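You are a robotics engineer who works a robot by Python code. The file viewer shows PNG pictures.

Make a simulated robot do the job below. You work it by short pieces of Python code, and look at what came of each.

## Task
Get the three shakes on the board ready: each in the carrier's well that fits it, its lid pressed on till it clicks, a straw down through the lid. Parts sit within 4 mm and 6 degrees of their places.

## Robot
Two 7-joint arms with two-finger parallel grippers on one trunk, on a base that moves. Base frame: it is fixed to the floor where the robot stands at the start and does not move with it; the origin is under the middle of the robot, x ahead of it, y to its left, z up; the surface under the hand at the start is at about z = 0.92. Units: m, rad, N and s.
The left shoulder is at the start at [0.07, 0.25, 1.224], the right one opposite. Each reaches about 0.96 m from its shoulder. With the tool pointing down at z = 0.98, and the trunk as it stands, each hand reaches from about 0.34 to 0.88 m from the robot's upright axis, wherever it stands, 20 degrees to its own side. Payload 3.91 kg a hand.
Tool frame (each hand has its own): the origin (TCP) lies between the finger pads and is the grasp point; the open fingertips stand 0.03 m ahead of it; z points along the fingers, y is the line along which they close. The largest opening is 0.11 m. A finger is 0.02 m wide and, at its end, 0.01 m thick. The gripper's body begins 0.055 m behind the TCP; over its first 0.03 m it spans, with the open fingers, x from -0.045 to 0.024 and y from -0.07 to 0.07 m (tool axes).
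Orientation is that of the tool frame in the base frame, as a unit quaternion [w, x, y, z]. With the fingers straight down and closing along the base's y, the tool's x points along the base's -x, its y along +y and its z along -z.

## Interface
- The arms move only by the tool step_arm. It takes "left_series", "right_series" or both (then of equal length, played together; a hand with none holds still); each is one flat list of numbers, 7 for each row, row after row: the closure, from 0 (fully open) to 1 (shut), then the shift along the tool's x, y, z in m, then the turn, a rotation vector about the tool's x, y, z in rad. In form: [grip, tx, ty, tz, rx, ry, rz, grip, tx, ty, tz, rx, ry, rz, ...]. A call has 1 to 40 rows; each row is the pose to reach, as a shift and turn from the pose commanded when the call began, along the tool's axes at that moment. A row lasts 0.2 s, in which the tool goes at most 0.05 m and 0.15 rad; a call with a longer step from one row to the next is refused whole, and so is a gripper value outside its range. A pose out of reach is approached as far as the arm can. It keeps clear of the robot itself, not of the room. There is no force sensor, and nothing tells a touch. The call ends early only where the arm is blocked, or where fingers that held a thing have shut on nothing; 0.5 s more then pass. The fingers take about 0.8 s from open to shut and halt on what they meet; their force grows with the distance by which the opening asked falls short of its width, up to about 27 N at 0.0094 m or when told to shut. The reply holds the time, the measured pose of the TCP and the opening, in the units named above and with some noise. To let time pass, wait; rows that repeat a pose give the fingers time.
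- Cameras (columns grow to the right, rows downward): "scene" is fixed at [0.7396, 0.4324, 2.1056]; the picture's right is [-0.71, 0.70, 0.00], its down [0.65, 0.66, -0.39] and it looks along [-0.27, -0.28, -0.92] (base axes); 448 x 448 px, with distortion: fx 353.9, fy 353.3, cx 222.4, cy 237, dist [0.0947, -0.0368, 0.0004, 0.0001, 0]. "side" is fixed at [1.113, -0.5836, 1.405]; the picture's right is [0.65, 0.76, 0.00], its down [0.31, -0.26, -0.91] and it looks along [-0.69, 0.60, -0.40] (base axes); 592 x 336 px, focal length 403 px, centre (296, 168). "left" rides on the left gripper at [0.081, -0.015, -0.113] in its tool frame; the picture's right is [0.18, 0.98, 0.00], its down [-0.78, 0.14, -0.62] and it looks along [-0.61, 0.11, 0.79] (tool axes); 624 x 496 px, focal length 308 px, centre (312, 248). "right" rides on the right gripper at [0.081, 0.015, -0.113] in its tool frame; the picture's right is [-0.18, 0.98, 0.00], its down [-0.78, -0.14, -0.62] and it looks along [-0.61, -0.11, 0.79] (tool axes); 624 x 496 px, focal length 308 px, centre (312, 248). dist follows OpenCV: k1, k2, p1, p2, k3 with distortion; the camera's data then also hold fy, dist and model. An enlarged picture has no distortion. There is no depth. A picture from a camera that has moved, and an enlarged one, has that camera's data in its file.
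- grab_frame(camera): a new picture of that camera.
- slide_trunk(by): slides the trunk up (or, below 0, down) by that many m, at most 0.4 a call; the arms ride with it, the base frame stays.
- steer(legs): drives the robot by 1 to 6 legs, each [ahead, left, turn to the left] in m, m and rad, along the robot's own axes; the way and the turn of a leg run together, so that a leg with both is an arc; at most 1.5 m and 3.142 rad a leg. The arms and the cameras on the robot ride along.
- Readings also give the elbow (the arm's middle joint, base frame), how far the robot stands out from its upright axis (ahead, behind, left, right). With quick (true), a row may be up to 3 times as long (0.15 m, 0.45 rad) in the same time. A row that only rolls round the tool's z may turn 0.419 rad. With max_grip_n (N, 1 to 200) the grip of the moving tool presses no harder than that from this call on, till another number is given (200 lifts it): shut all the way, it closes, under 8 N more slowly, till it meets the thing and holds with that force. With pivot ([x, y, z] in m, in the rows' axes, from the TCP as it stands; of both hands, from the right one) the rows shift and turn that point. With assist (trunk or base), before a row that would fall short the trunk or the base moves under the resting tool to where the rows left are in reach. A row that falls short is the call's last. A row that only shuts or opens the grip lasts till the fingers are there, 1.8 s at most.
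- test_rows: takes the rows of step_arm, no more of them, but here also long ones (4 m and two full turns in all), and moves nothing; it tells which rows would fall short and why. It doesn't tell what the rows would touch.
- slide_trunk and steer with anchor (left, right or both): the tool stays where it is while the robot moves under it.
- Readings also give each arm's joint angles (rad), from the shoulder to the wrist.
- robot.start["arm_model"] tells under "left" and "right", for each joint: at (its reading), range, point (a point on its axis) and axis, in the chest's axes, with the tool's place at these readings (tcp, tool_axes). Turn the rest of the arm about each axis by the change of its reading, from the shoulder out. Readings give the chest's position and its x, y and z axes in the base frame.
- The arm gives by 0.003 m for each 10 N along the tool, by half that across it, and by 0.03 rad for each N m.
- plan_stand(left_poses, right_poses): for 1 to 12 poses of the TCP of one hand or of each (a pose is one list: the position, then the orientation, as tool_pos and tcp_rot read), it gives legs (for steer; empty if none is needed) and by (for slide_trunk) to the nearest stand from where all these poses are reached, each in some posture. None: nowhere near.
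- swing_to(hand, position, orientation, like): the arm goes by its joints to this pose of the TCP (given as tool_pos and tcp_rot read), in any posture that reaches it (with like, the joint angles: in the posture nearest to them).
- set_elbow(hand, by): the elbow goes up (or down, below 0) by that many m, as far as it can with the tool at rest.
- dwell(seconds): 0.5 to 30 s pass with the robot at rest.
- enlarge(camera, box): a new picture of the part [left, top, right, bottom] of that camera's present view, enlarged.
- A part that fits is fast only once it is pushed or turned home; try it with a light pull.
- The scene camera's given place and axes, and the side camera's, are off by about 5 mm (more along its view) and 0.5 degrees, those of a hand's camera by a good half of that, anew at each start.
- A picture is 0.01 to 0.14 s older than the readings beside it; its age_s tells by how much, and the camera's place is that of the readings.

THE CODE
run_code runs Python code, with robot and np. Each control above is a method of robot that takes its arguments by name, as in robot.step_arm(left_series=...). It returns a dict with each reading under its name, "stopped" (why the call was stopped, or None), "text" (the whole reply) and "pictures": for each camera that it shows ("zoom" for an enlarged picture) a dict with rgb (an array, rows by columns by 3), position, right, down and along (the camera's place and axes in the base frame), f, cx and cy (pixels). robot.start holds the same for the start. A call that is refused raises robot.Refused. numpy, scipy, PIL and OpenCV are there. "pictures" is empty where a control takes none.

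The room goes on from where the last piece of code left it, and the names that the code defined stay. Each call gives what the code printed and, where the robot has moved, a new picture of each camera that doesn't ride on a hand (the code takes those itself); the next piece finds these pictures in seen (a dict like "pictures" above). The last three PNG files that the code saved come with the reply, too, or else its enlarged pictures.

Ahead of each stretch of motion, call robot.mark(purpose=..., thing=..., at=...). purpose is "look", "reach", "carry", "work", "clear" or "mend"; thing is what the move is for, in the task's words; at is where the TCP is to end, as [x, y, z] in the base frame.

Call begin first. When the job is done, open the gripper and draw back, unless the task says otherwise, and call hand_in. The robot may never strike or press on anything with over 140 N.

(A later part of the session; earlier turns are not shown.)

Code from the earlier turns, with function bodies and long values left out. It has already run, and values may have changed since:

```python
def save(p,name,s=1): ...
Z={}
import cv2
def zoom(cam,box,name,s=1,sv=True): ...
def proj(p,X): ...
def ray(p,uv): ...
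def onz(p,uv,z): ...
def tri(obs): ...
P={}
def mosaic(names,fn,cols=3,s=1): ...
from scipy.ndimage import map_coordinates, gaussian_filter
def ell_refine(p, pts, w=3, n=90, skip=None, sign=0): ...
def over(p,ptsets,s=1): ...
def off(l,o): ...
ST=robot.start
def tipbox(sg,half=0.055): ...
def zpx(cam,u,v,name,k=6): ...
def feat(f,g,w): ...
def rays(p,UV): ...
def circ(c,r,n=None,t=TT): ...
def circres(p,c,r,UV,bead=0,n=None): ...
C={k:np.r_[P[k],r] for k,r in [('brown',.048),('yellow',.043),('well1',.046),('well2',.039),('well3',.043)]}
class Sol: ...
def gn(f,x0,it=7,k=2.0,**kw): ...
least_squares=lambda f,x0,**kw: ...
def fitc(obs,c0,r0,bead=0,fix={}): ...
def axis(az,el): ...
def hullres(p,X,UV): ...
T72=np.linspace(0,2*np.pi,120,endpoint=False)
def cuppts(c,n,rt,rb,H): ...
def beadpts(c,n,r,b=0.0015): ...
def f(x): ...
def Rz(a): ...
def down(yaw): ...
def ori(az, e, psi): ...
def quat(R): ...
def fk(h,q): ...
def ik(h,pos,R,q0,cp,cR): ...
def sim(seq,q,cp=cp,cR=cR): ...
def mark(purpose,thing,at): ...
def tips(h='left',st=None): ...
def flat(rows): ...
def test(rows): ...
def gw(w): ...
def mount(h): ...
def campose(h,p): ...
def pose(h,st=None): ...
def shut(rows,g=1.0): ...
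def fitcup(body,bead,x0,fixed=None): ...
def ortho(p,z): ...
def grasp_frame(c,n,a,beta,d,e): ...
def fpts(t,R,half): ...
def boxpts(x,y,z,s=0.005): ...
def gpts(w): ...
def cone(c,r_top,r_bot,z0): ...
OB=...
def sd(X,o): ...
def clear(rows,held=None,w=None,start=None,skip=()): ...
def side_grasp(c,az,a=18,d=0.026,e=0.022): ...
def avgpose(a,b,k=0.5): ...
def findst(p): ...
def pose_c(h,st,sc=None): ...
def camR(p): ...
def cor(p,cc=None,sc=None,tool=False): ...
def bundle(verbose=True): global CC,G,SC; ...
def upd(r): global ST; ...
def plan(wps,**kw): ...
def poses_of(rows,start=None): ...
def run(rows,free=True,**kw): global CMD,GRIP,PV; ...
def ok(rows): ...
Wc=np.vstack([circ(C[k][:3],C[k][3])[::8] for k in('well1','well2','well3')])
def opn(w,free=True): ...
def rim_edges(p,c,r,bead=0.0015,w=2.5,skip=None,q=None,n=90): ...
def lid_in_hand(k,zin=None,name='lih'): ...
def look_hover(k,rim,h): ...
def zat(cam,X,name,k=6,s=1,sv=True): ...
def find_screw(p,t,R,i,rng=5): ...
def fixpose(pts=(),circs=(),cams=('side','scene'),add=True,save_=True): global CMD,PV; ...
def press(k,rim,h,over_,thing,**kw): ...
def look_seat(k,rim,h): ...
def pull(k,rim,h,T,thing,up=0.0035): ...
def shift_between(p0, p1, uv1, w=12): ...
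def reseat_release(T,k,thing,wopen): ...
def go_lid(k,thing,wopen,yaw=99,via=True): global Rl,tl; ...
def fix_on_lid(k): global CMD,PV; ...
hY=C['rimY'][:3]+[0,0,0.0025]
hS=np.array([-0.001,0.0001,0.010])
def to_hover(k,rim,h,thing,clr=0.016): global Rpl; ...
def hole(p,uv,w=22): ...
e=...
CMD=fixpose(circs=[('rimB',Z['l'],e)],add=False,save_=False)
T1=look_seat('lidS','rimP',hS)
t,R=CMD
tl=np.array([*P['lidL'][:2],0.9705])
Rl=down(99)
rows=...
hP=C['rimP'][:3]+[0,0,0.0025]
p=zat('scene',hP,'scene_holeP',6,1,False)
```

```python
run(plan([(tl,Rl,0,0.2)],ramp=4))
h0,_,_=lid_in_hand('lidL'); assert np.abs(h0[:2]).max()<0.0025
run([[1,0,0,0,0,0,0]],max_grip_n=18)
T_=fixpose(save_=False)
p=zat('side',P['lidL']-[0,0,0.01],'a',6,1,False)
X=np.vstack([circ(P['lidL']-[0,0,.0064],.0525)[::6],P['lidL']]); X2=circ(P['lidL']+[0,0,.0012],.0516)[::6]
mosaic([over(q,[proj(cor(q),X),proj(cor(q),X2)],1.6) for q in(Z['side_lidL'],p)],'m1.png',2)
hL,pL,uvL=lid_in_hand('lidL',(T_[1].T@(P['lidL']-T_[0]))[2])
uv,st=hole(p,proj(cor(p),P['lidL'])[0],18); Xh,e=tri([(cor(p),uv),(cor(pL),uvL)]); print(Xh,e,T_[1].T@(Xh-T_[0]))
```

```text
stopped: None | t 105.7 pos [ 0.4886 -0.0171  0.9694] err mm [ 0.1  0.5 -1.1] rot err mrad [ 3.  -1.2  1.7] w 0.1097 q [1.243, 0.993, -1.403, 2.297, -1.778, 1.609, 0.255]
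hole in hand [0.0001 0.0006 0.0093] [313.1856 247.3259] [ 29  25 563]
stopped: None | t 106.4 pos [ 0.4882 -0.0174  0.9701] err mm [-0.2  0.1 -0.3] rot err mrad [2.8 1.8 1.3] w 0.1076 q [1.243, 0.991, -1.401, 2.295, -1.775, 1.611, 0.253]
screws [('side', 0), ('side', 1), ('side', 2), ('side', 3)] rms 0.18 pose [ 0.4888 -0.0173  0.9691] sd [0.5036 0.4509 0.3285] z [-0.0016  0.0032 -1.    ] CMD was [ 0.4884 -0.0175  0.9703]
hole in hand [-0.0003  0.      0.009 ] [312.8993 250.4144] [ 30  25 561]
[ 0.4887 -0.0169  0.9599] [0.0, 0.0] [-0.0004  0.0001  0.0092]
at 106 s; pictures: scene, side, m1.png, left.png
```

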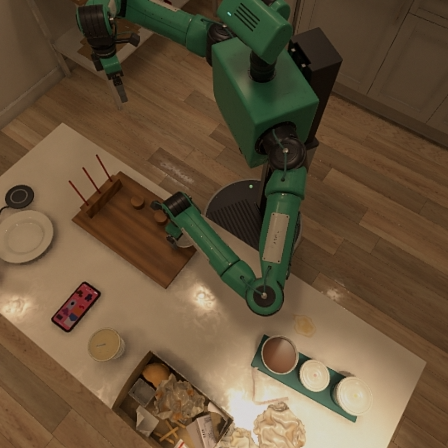

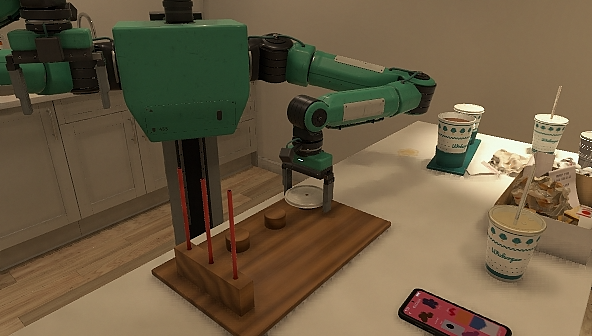

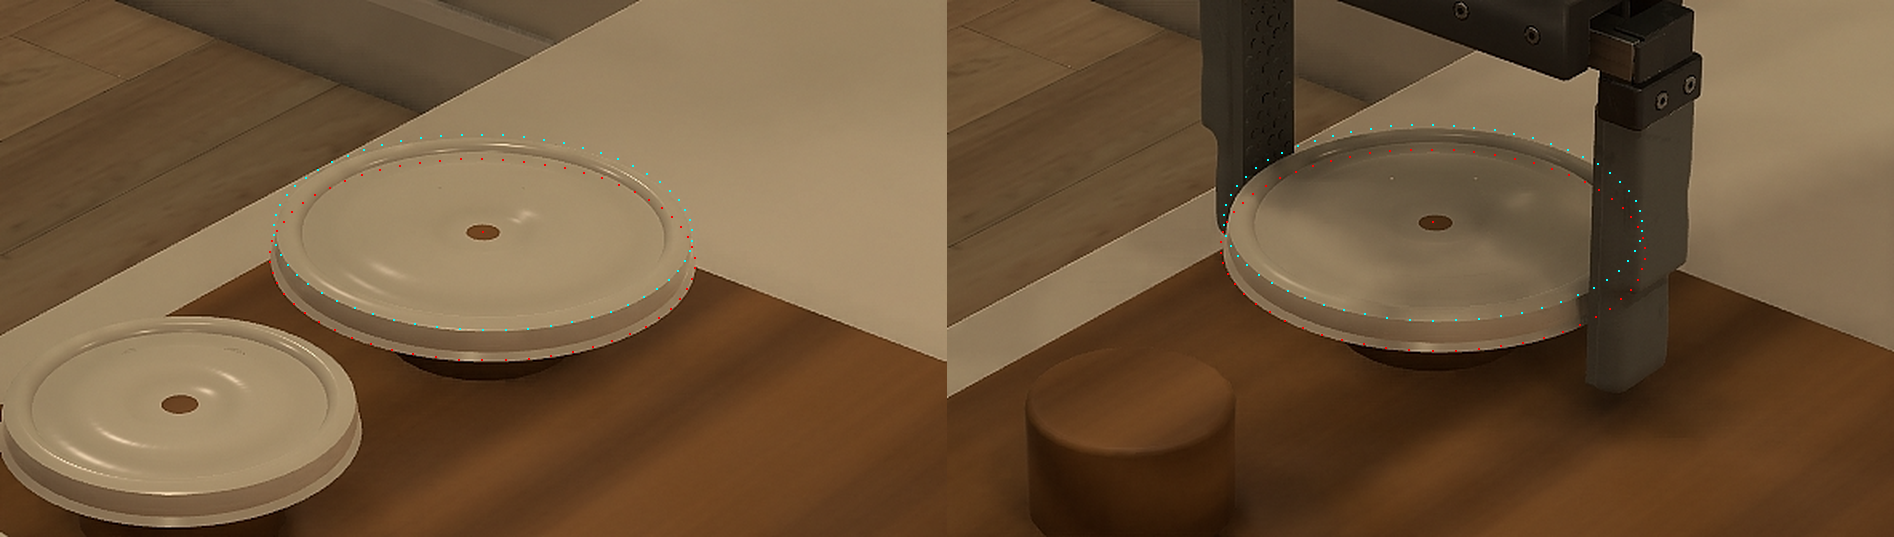

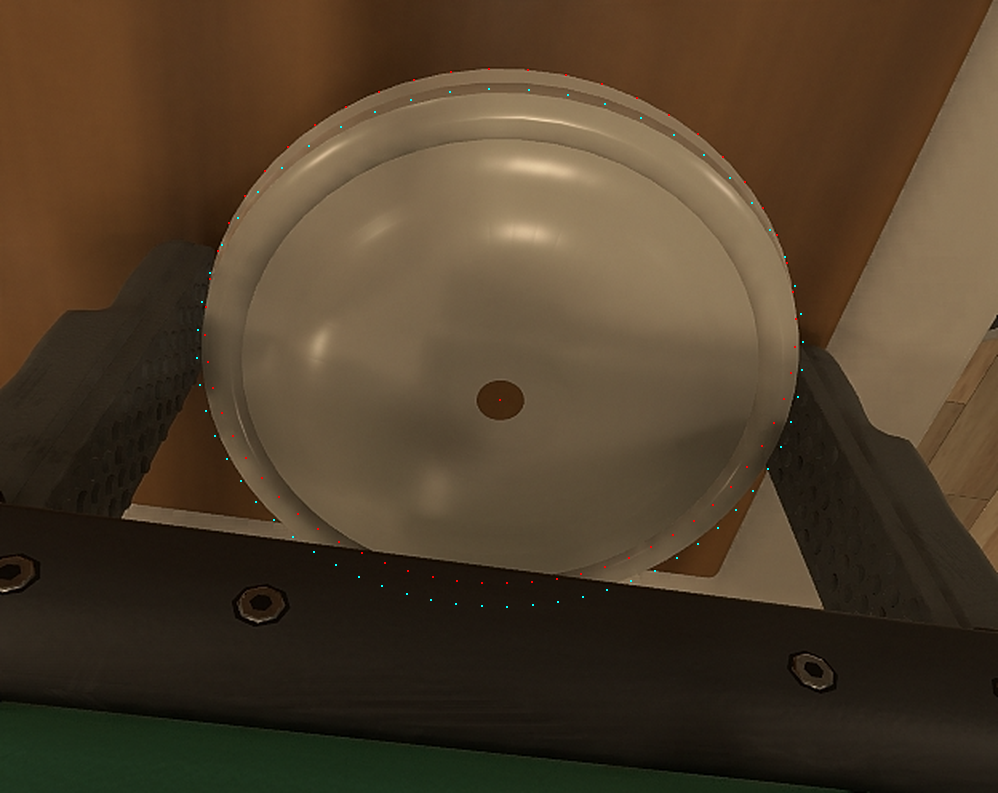

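```python
hL=np.array([-0.0004,0,0.0092])
to_hover('lidL','rimB',hL,'large lid'); h2,pL,uvL=lid_in_hand('lidL',hL[2])
T_=fixpose(add=False,save_=False)
p=zat('left',C['well1'][:3],'l',2.5,1,False); q=cor(p); uv=proj(q,circ(C['well1'][:3],C['well1'][3])); cv=proj(q,C['well1'][:3])[0]
e=ell_refine(p,uv,4,200,lambda u,v:v>cv[1]-100)
CMD=fixpose(circs=[('well1',p,e)],add=False,save_=False); PV=0.05; t,R=CMD; print('lid centre',t+R@hL,C['rimB'])
X=circ(C['rimB'][:3],C['rimB'][3]+.0015)[::6]; Lc=t+circ(hL+[0,0,.0064],.0525)[::6]@R.T
over(p,[proj(cor(p),X),proj(cor(p),Lc),e],1.6).save('l2.png')
p=zat('side',t-[0,0,.02],'a',6,1,False); over(p,[proj(cor(p),X),proj(cor(p),np.vstack([Lc,t+R@hL]))],2).save('a.png')
```

```text
clearances {'brown': (0.003, 18.5), 'table': (0.0255, 0.0)}
20 rows: every row is in reach
stopped: None | t 111.5 pos [0.5745 0.479  1.1018] err mm [ 1.8 -0.6 -3.2] rot err mrad [-2.8  3.5 -5.5] w 0.1076 q [1.379, 1.918, -1.267, 1.726, -1.485, 1.682, -1.059]
hole in hand [-0.0004  0.0001  0.0092] [313.0063 248.7   ] [ 30  24 555]
screws [('side', 0), ('side', 1), ('side', 2), ('side', 3)] rms 0.1 pose [0.5747 0.479  1.1015] sd [0.3481 0.6143 0.2211] z [-0.0035 -0.0027 -1.    ] CMD was [0.5734 0.4793 1.1037]
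screws [('side', 0), ('side', 1), ('side', 2), ('side', 3)] rms 0.18 pose [0.5745 0.4796 1.1014] sd [0.1672 0.2073 0.1926] z [-0.0031 -0.0023 -1.    ] CMD was [0.5734 0.4793 1.1037]
lid centre [0.5744 0.4799 1.0922] [0.5726 0.48   1.0719 0.0487]
at 111 s; pictures: scene, side, left.png, l2.png, a.png
```

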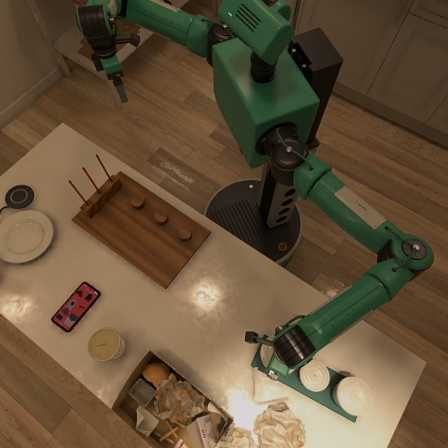

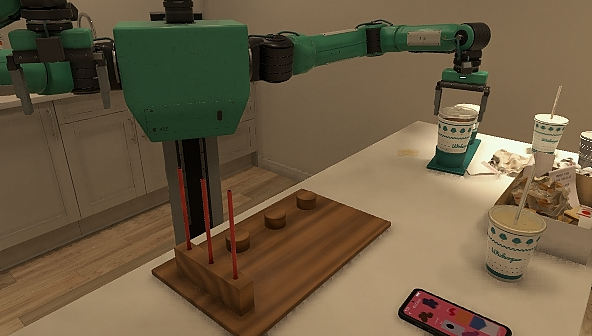

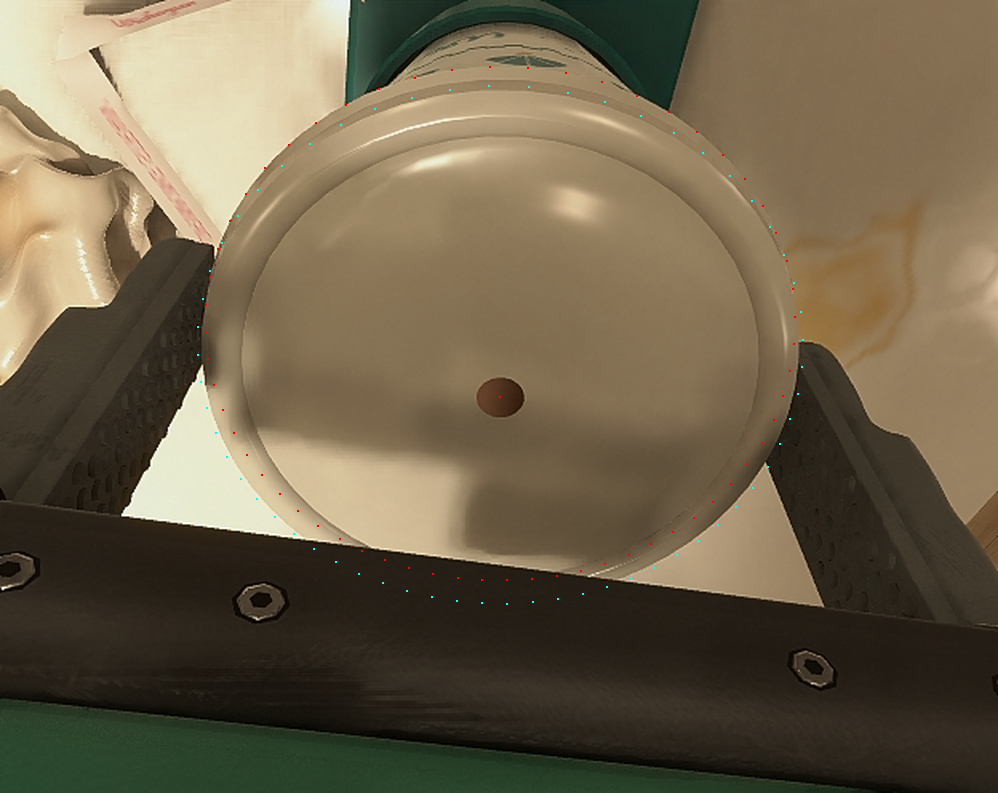

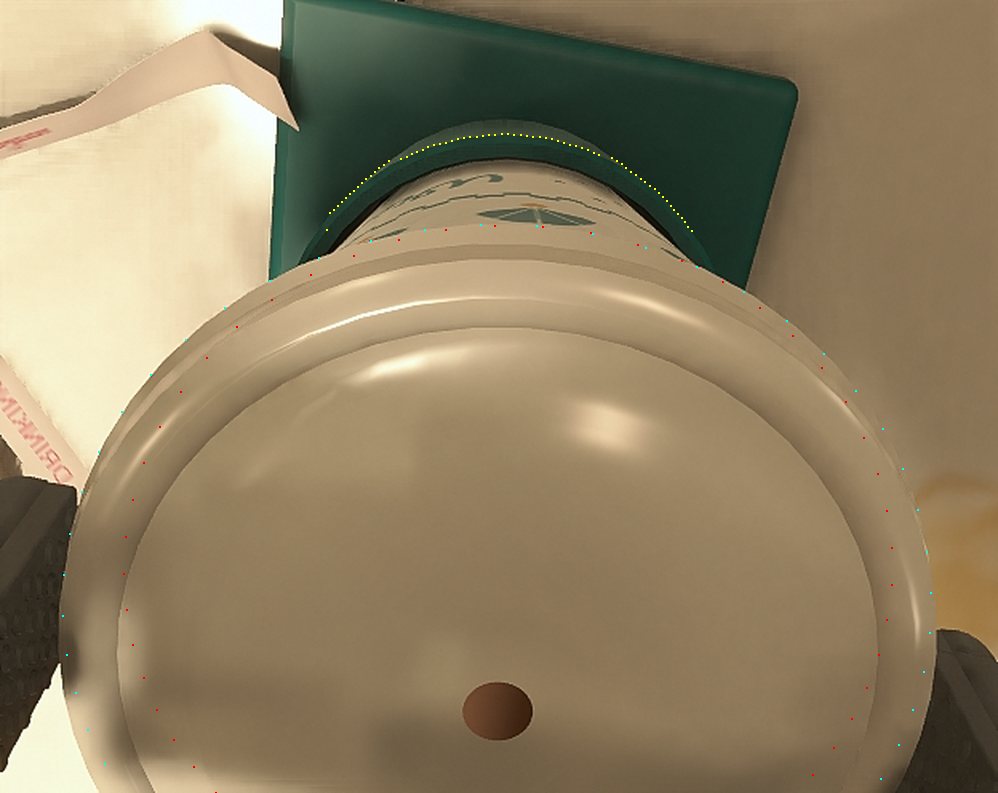

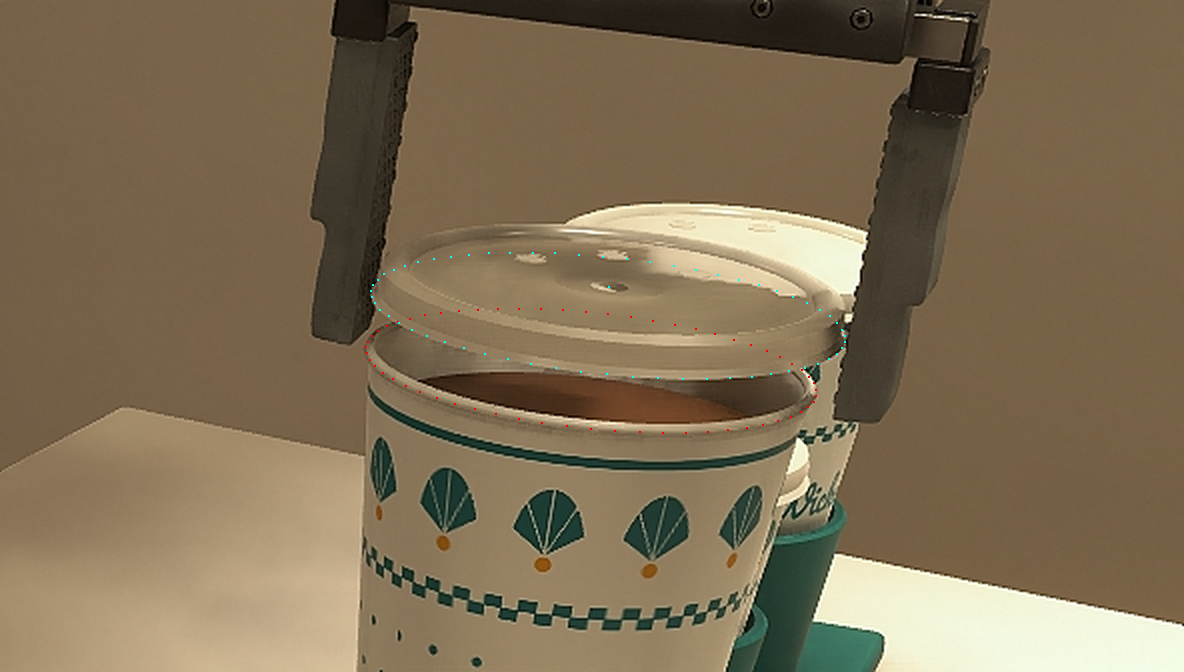

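```python
press('lidL','rimB',hL,0.0075,'large lid',max_grip_n=25); T1=look_seat('lidL','rimB',hL)
```

```text
stopped: None | t 113.4 pos [0.5717 0.4783 1.0833] err mm [-1.  -1.3  6.2] rot err mrad [ 1.7 -0.3  5.8] w 0.1073 q [1.403, 1.925, -1.339, 1.74, -1.503, 1.634, -1.049]
seat guess [0.5727 0.4796 1.0846]
screws [('side', 0), ('side', 1), ('side', 2), ('side', 3)] rms 0.14 pose [0.5725 0.4787 1.0831] sd [0.3566 0.6248 0.2304] z [ 0.0002  0.0016 -1.    ] CMD was [0.5727 0.4796 1.0771]
hole in hand [-0.0004  0.      0.0092] [312.8447 250.8178] [ 29  24 557]
lid hole (if no slip) [0.5724 0.479  1.0739] above rim [-0.2088 -0.938   1.9671]
at 113 s; pictures: scene, side, left.png, a.png
```

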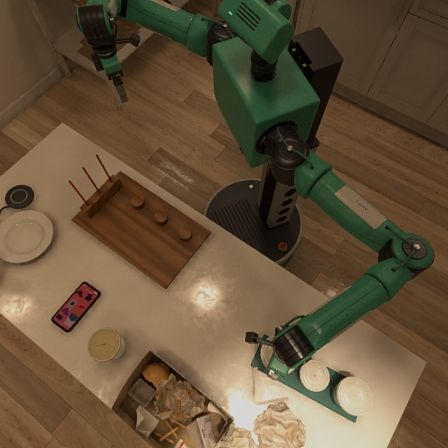

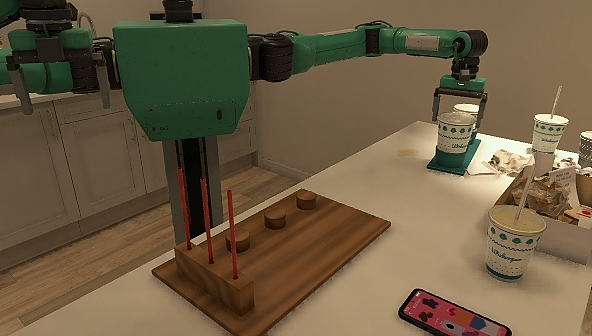

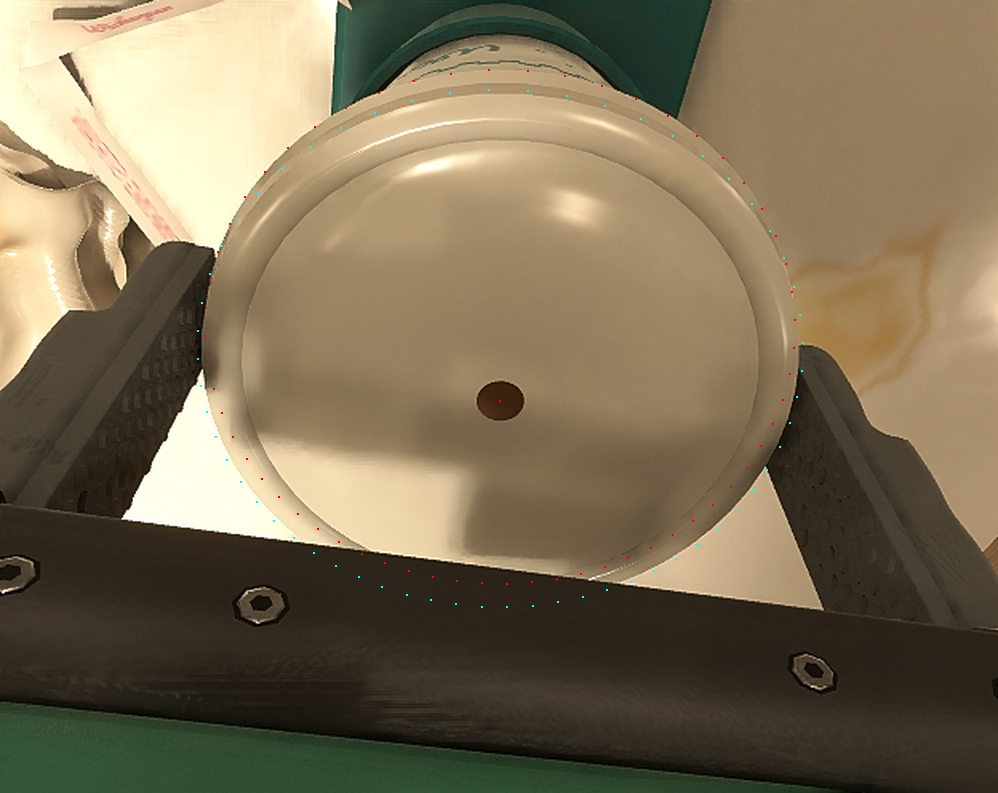

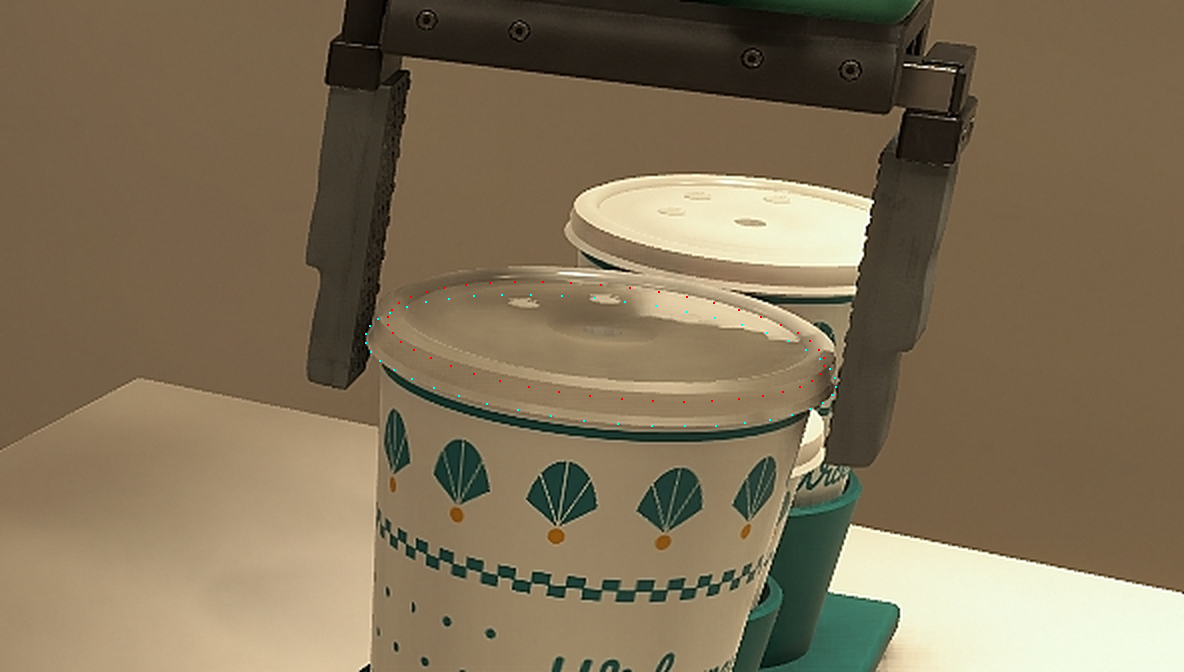

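```python
T2=pull('lidL','rimB',hL,T1,'large lid',0.004)
```

```text
stopped: None | t 114.5 pos [0.5728 0.479  1.0872] err mm [ 0.1 -0.6  0.1] rot err mrad [0.6 0.7 4.3] w 0.1073 q [1.401, 1.925, -1.325, 1.744, -1.501, 1.646, -1.044]
screws [('side', 0), ('side', 1), ('side', 2), ('side', 3)] rms 0.11 pose [0.5728 0.4788 1.0863] sd [0.3494 0.6149 0.229 ] z [-0.0007  0.0007 -1.    ] CMD was [0.5727 0.4796 1.0871]
hand rose mm [0.2806 0.1567 3.2209]
at 115 s; pictures: scene, side, m1.png, m2.png
```

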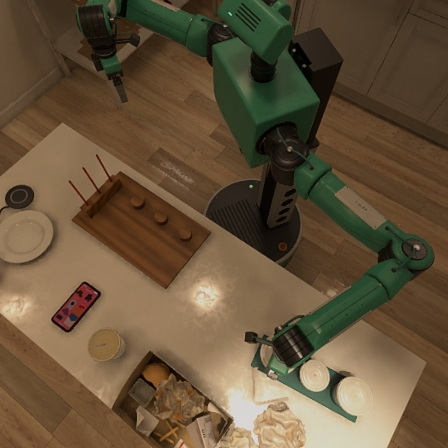

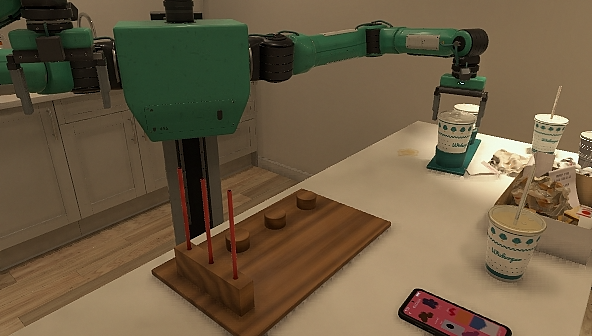

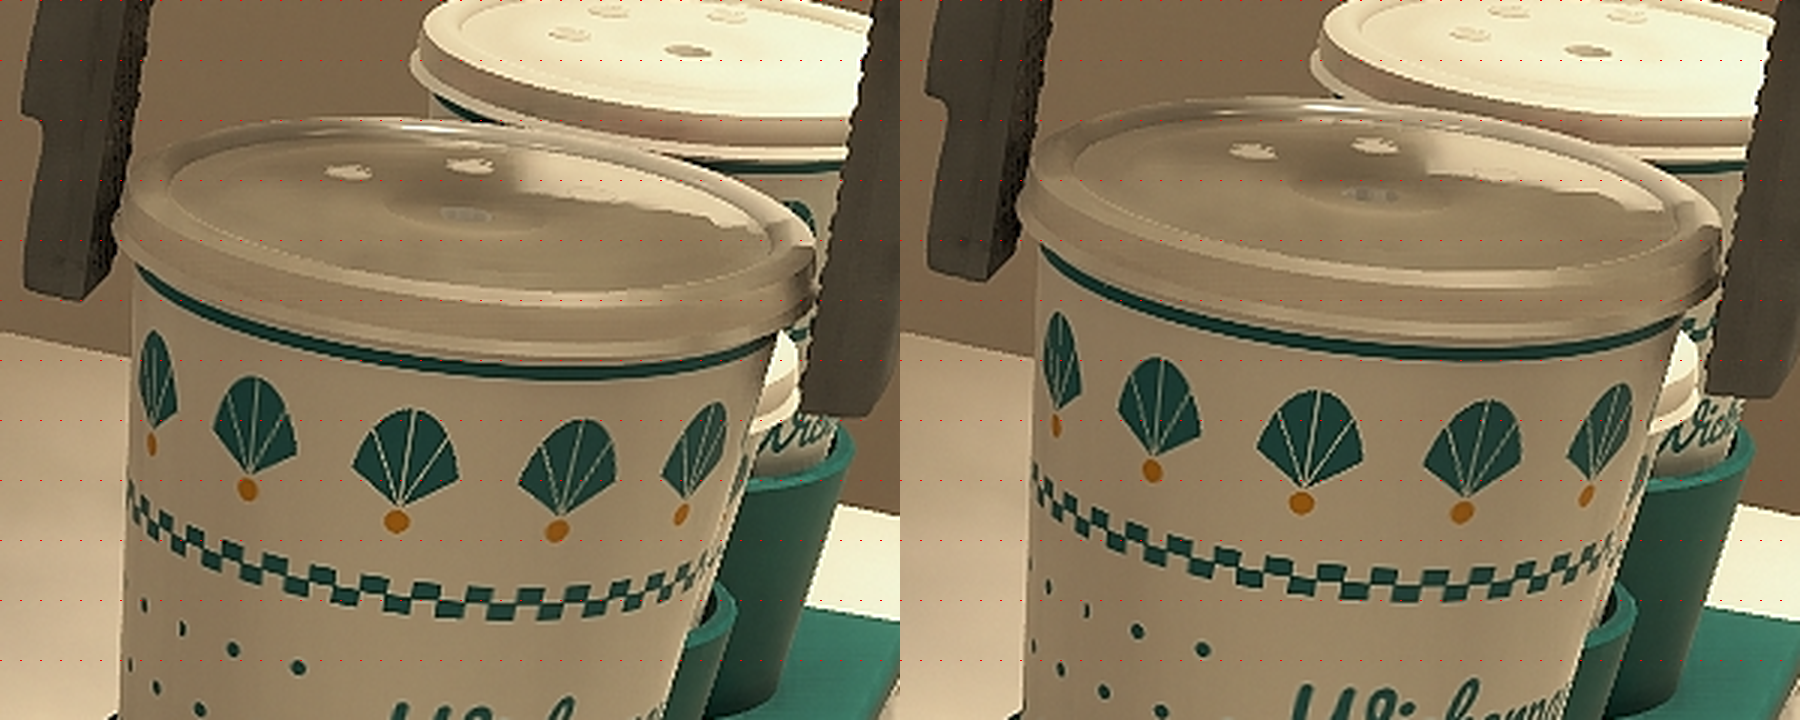

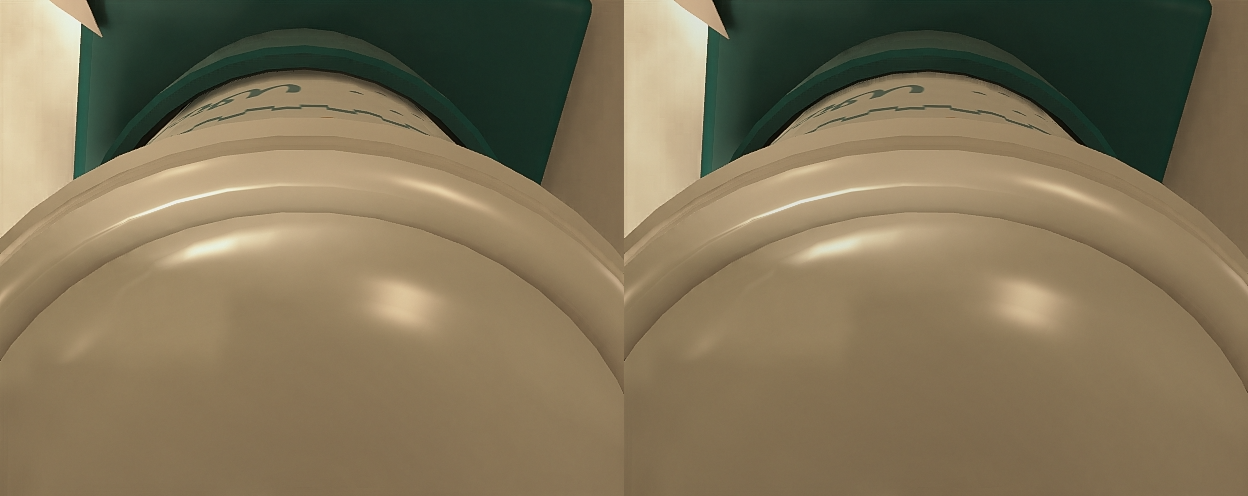

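```python
reseat_release(T1,'lidL','large lid',.11)
OB['brown']=cone([*C['rimB'][:2],1.077],.0525,.035,.931)
mark('clear','large lid',CMD[0]+[0,0,0.1])
r=upd(robot.slide_trunk(by=0.1)); print(r['stopped'],r['chest position'],pose('left')[0]); CMD=avgpose((CMD[0]+[0,0,.1],CMD[1]),pose('left'),0.7); PV=0.3
Rs_=down(108)
def go_straw(i,first=()):
    global tsw
    top=P[f'straw{i}top']; tsw=top-[0,0,0.0055]
    rows=plan(list(first)+[(top+[0,0.08,0.058],Rs_,gw(.026)),(top+[0,0,0.042],Rs_,gw(.026),0.7)],ramp=3); clear(rows); ok(rows)
    mark('reach','straw',tsw); run(rows)
def look_straw(i):
    global CMD,PV
    top=P[f'straw{i}top']; CMD=fixpose(save_=False); PV=0.1; ims=[]
    for c in('left','side'):
        p=zat(c,top,c+'_st',5 if c=='left' else 4,1,False); ims.append(over(p,[proj(cor(p),circ(top,.0033)[::30])],1.4))
    mosaic(ims,'m1.png',2)
go_straw(1,[([.57,.36,1.195],Rs_,gw(.09))]); look_straw(1)
hB=C['rimB'][:3]+[0,0,0.0022]; ims=[]
for k,h in(('B',hB),('P',hP),('Y',hY)):
    p=zat('scene',h,'scene_hole'+k,6,1,False); uv,st=hole(p,proj(cor(p),h)[0],22); P['hole'+k]=onz(cor(p),uv,C['rim'+k][2]+0.0022); print(k,P['hole'+k],st)
    ims.append(over(p,[uv,proj(cor(p),Wc)],1.3))
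mosaic(ims,'m2.png',3)
```

```text
stopped: None | t 115.2 pos [0.572  0.4794 1.0835] err mm [-0.7 -0.2  2.4] rot err mrad [-1.   2.   6.1] w 0.1073 q [1.398, 1.925, -1.333, 1.74, -1.499, 1.634, -1.049]
stopped: None | t 116.1 pos [0.5736 0.4788 1.0818] err mm [ 0.9 -0.8  0.7] rot err mrad [-0.3  3.2  3.5] w 0.11 q [1.396, 1.925, -1.335, 1.74, -1.499, 1.63, -1.047]
None [0.0177, -0.07, 1.3236] [0.5742 0.4791 1.1801]
clearances {'straw1': (0.0134, 21.0), 'straw2': (0.0338, 20.0)}
22 rows: every row is in reach
stopped: None | t 123.4 pos [ 0.5439 -0.344   1.1863] err mm [-0.2  1.5  2.1] rot err mrad [ 2.5 -7.4 -2.2] w 0.0271 q [1.576, 0.15, -1.433, 1.449, -1.593, 1.709, 0.417]
screws [('side', 0), ('side', 1), ('side', 2), ('side', 3)] rms 0.09 pose [ 0.5438 -0.344   1.1864] sd [0.6094 0.2634 0.1944] z [ 0.0074  0.0025 -1.    ] CMD was [ 0.5439 -0.3446  1.1855]
B [0.5727 0.4795 1.0741] [ 18  18 262]
P [0.5365 0.5865 1.0238] [ 17  19 254]
Y [0.5037 0.688  1.0488] [ 18  20 293]
at 123 s; pictures: scene, side, m1.png, m2.png
```

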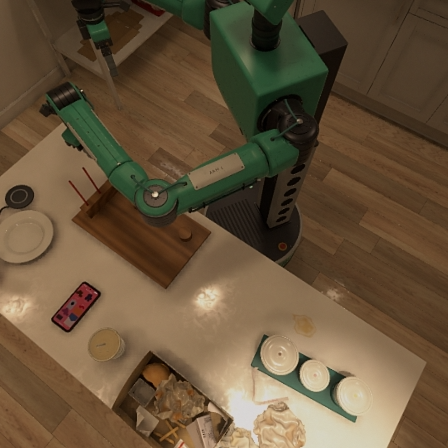

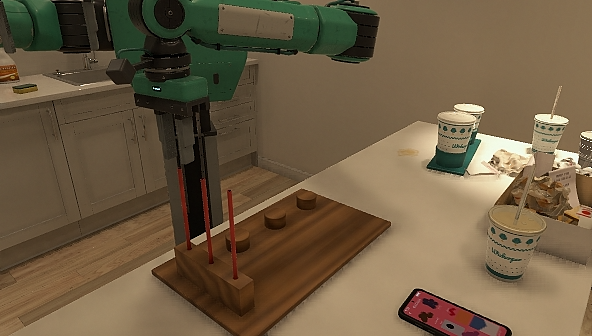

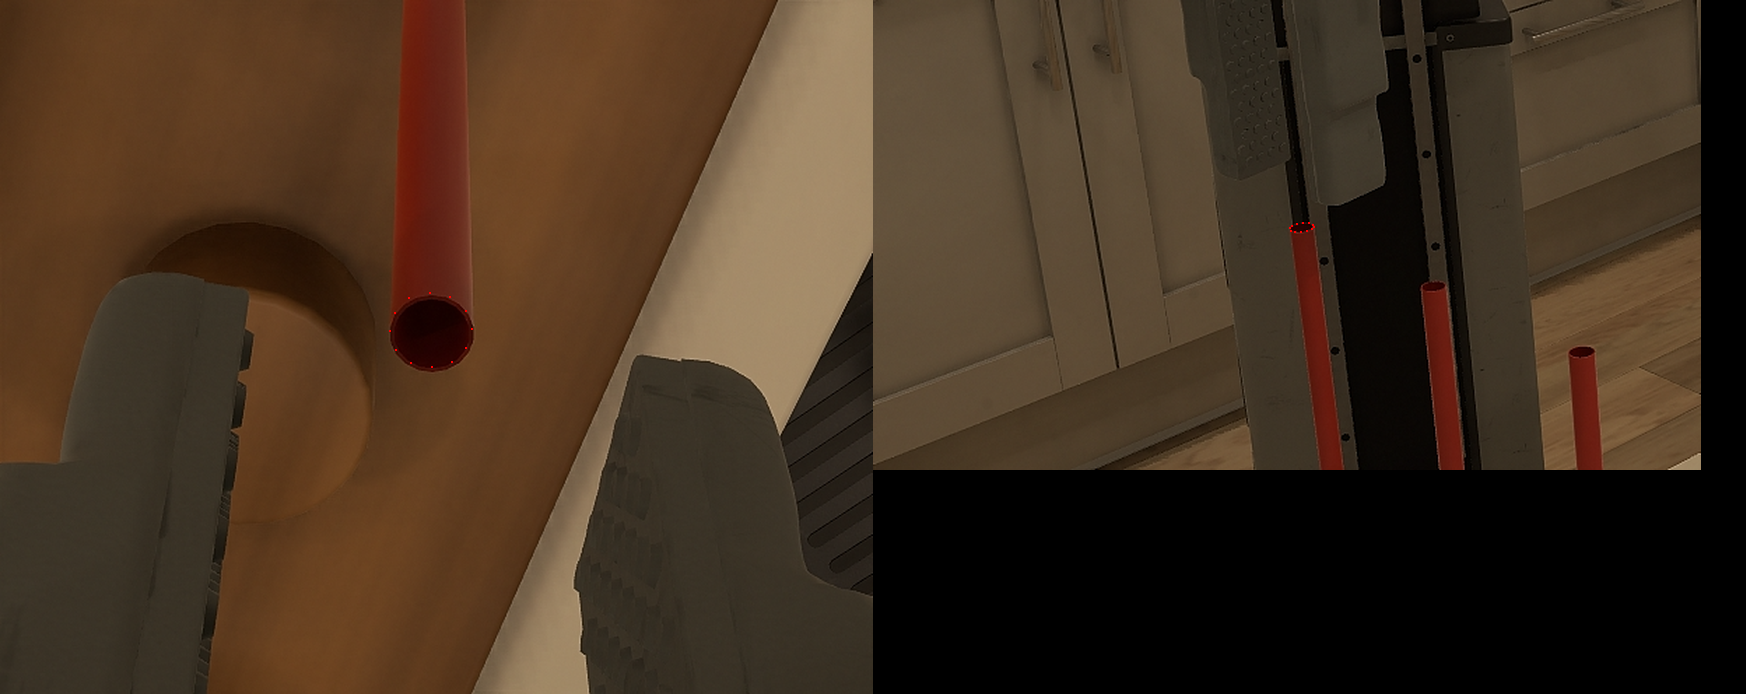

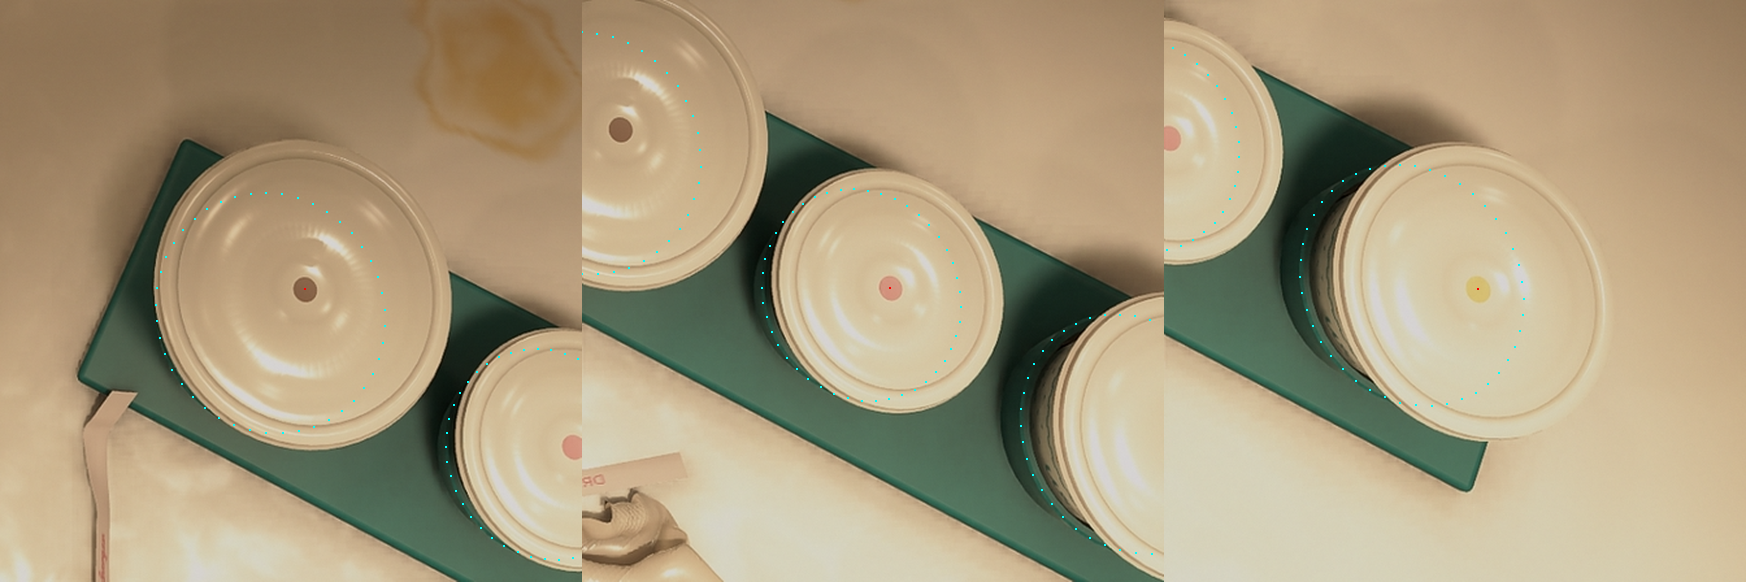

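```python
def take_straw(i,hk):
    run(shut(plan([(tsw,Rs_,gw(.022),0.4)])),max_grip_n=12); assert 0.004<ST['left_gripper_width']<0.009
    OB.pop(f'straw{i}'); mark('carry','straw',P[hk]+[0,0,0.21])
    run(plan([(tsw+[0,0,0.08],Rs_,1,0.45)],ramp=4))
take_straw(1,'holeY'); T_=fixpose(save_=False); t,R=T_
tip=t+R@[0,0,0.197]; ims=[]
for c in('left','side','scene'):
    p=zat(c,tip,c+'_tip',6,1,False); ims.append(over(p,[proj(cor(p),circ(tip,.0033)[::30])],1.3))
mosaic(ims,'m1.png',2)
```

```text
stopped: None | t 126.2 pos [ 0.5434 -0.3475  1.1365] err mm [-0.6 -2.  -0.2] rot err mrad [0.1 3.9 8. ] w 0.0056 q [1.511, 0.148, -1.473, 1.445, -1.639, 1.649, 0.421]
stopped: None | t 127.8 pos [ 0.5444 -0.3464  1.217 ] err mm [ 0.3 -0.9  0.3] rot err mrad [-3.8  2.5 -0.8] w 0.0056 q [1.614, 0.141, -1.403, 1.426, -1.553, 1.742, 0.41]
screws [('side', 0), ('side', 1), ('side', 2), ('side', 3)] rms 0.11 pose [ 0.5443 -0.3464  1.2175] sd [0.6163 0.2636 0.1663] z [-0.0024 -0.0038 -1.    ] CMD was [ 0.5441 -0.3457  1.2168]
at 128 s; pictures: scene, side, m1.png
```

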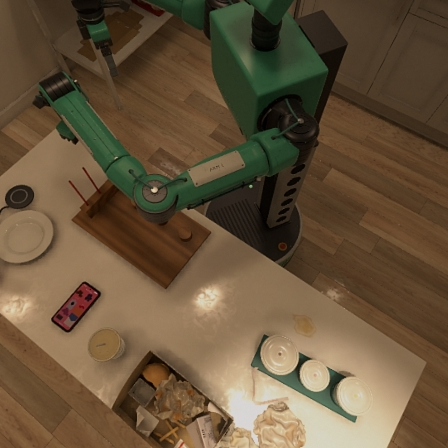

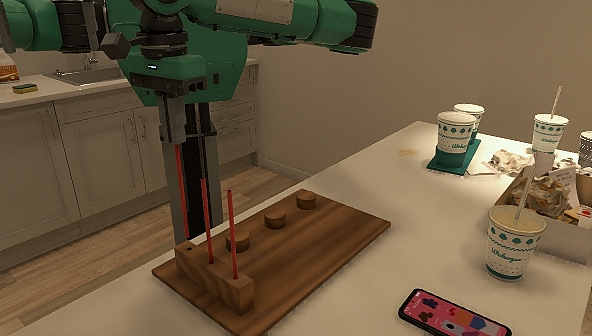

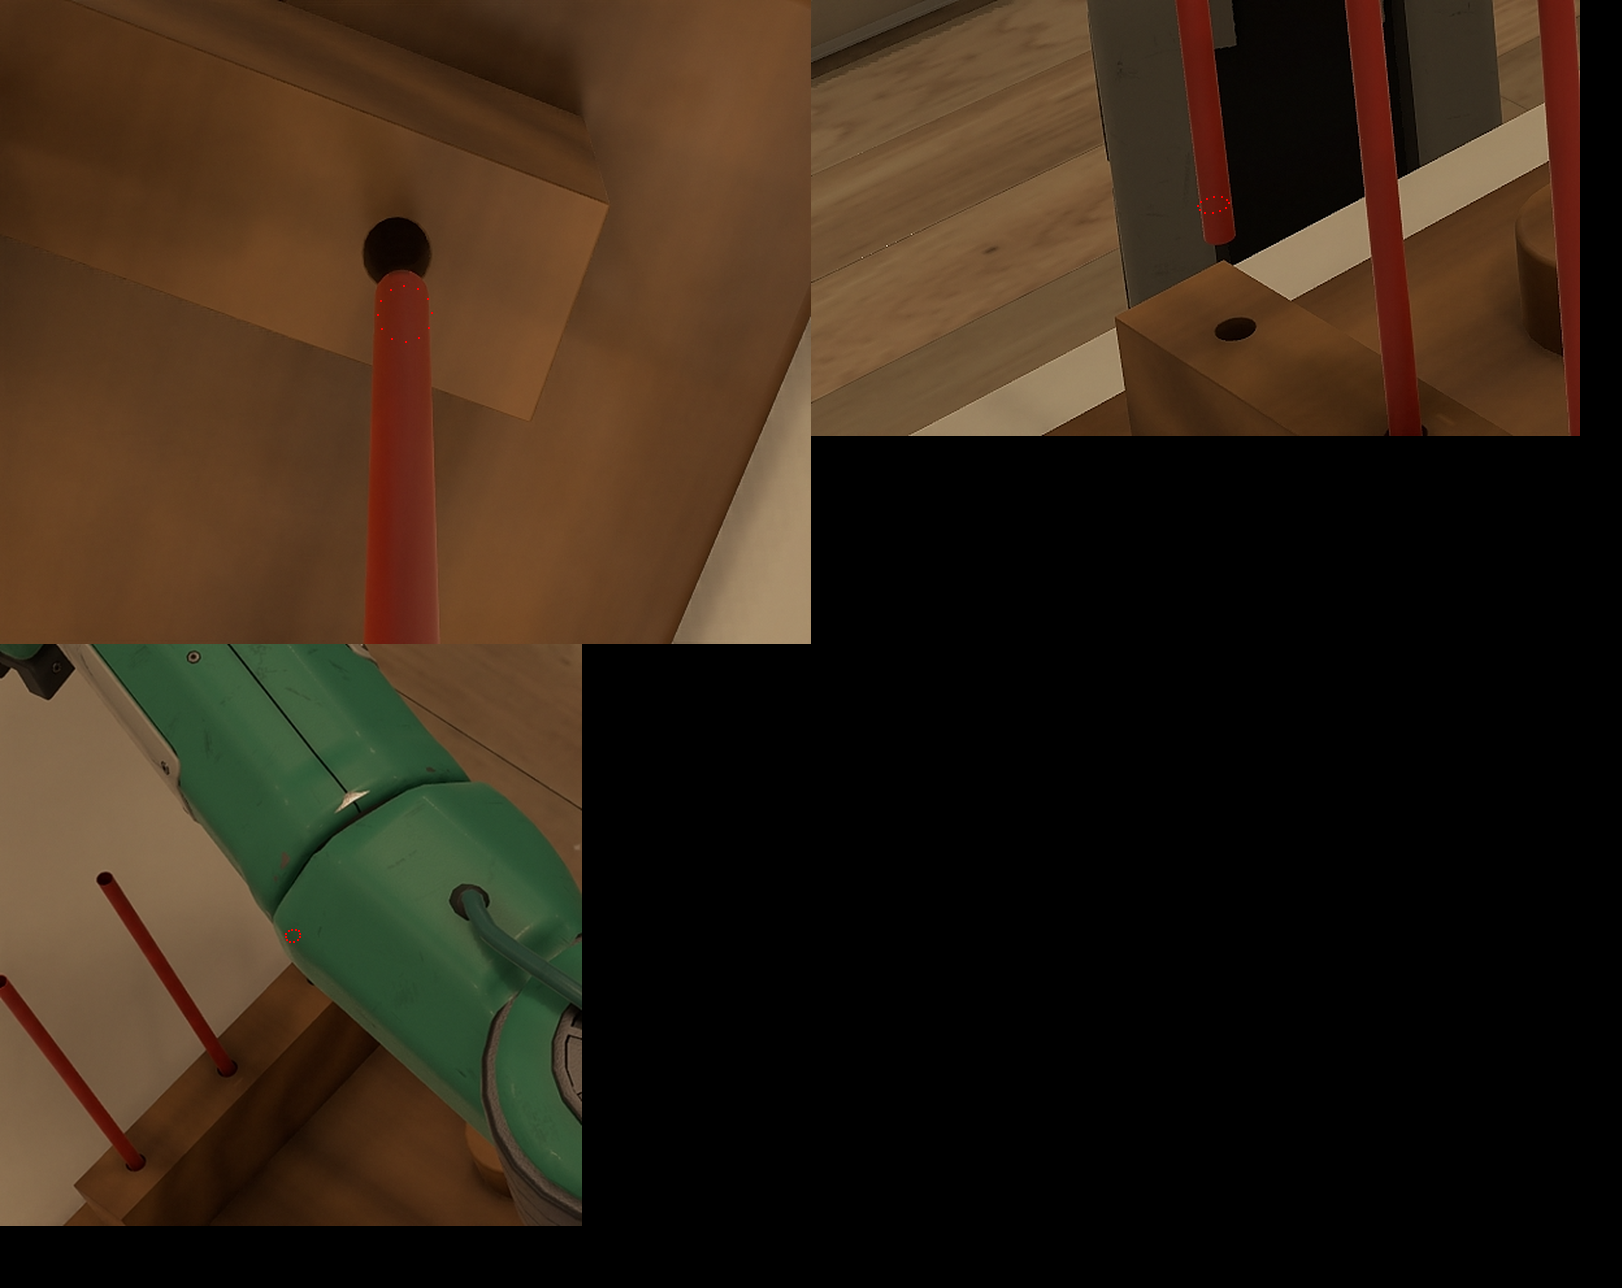

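```python
from skimage import measure as _m
```

```text
Traceback (most recent call last):
  File "code72", line 2, in <module>
    from skimage import measure as _m
ModuleNotFoundError: No module named 'skimage'
at 128 s; pictures: none, as the robot has not moved
```

```python
RS=0.0032
def redness(p):
    a=gaussian_filter(p['rgb'].astype(float),(.5,.5,0)); return (a[...,0]-a[...,1])/(a[...,0]+a[...,1]+25)
def tip_edges(p,q,tip,n,w=5):
    from scipy.spatial import ConvexHull
    X=np.vstack([circ(tip,RS,n,T72[::3]),circ(tip+n*0.03,RS,n,T72[::3])]); uv=proj(q,X); H=uv[ConvexHull(uv).vertices]; H=np.vstack([H,H[:1]])
    s=np.r_[0,np.cumsum(np.linalg.norm(np.diff(H,axis=0),axis=1))]; ss=np.arange(0,s[-1],1.5); E=np.c_[np.interp(ss,s,H[:,0]),np.interp(ss,s,H[:,1])]
    tn=np.roll(E,-1,0)-np.roll(E,1,0); N=np.c_[tn[:,1],-tn[:,0]]; N/=np.linalg.norm(N,axis=1)[:,None]; N*=np.sign(((E-E.mean(0))*N).sum(1))[:,None]
    c0,c1=proj(q,[tip,tip+n*0.03]); rad=np.linalg.norm(uv[:40]-c0,axis=1).max(); keep=(E-c0)@((c1-c0)/np.linalg.norm(c1-c0))<1.5*rad
    g=redness(p); o=np.arange(-w,w+.01,.2); out=[]
    for e,nn in zip(E[keep],N[keep]):
        Q=e+o[:,None]*nn-.5; pr=map_coordinates(g,[Q[:,1],Q[:,0]],order=3,prefilter=False); d=-np.gradient(pr,.2); i=d.argmax()
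        if 0<i<len(o)-1 and d[i]>0.02: out.append(e+o[i]*nn)
    return np.array(out)
def fit_tip(pics,tip0,n,fixz=None):
    tip=np.array(tip0,float)
    for w in(5,2.5):
        ob=[(cor(p),tip_edges(p,cor(p),tip,n,w)) for p in pics]
        def f(x): return np.concatenate([hullres(q,np.vstack([circ(x,RS,n,T72[::2]),circ(x+n*.03,RS,n,T72[::2])]),e) for q,e in ob]+[[0 if fixz is None else (x[2]-fixz)*3e4]])
        s=gn(f,tip,8); tip=s.x
    print('tip',tip,'rms',s.fun.std().round(2),'mean',s.fun.mean().round(2)); return tip,[e for _,e in ob]
def crop(p,ptsets,c,h=60,s=5):
    im=over(p,ptsets,s); u,v=c; return im.crop((int((u-h)*s),int((v-h)*s),int((u+h)*s),int((v+h)*s)))
T_=fixpose(pts=[('straw1b',Z['left_tip'],np.array([397,252])/1.3)],add=False,save_=False); t,R=T_
tip0,e=tri([(cor(Z['left_tip']),np.array([401.5,295.5])/1.3),(cor(Z['side_tip']),np.array([1219.5-811.2,236.5])/1.3)]); print(tip0,e)
pics=[Z['left_tip'],Z['side_tip']]; tip,E=fit_tip(pics,tip0,-R[:,2]); tin=R.T@(tip-t); print('tip in hand',tin)
mosaic([crop(p,[e,proj(cor(p),circ(tip,RS)[::20])],proj(cor(p),tip)[0]) for p,e in zip(pics,E)],'m1.png',2)
```

```text
screws [('side', 0), ('side', 1), ('side', 2), ('side', 3)] rms 0.13 pose [ 0.544  -0.3462  1.2175] sd [0.2691 0.13   0.1266] z [-0.0026 -0.0032 -1.    ] CMD was [ 0.5441 -0.3457  1.2168]
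[ 0.544  -0.3469  1.0124] [0.0, 0.0]
tip [ 0.5439 -0.3467  1.0116] rms 0.86 mean 0.52
tip in hand [-0.0001 -0.0005  0.2059]
at 128 s; pictures: m1.png
```

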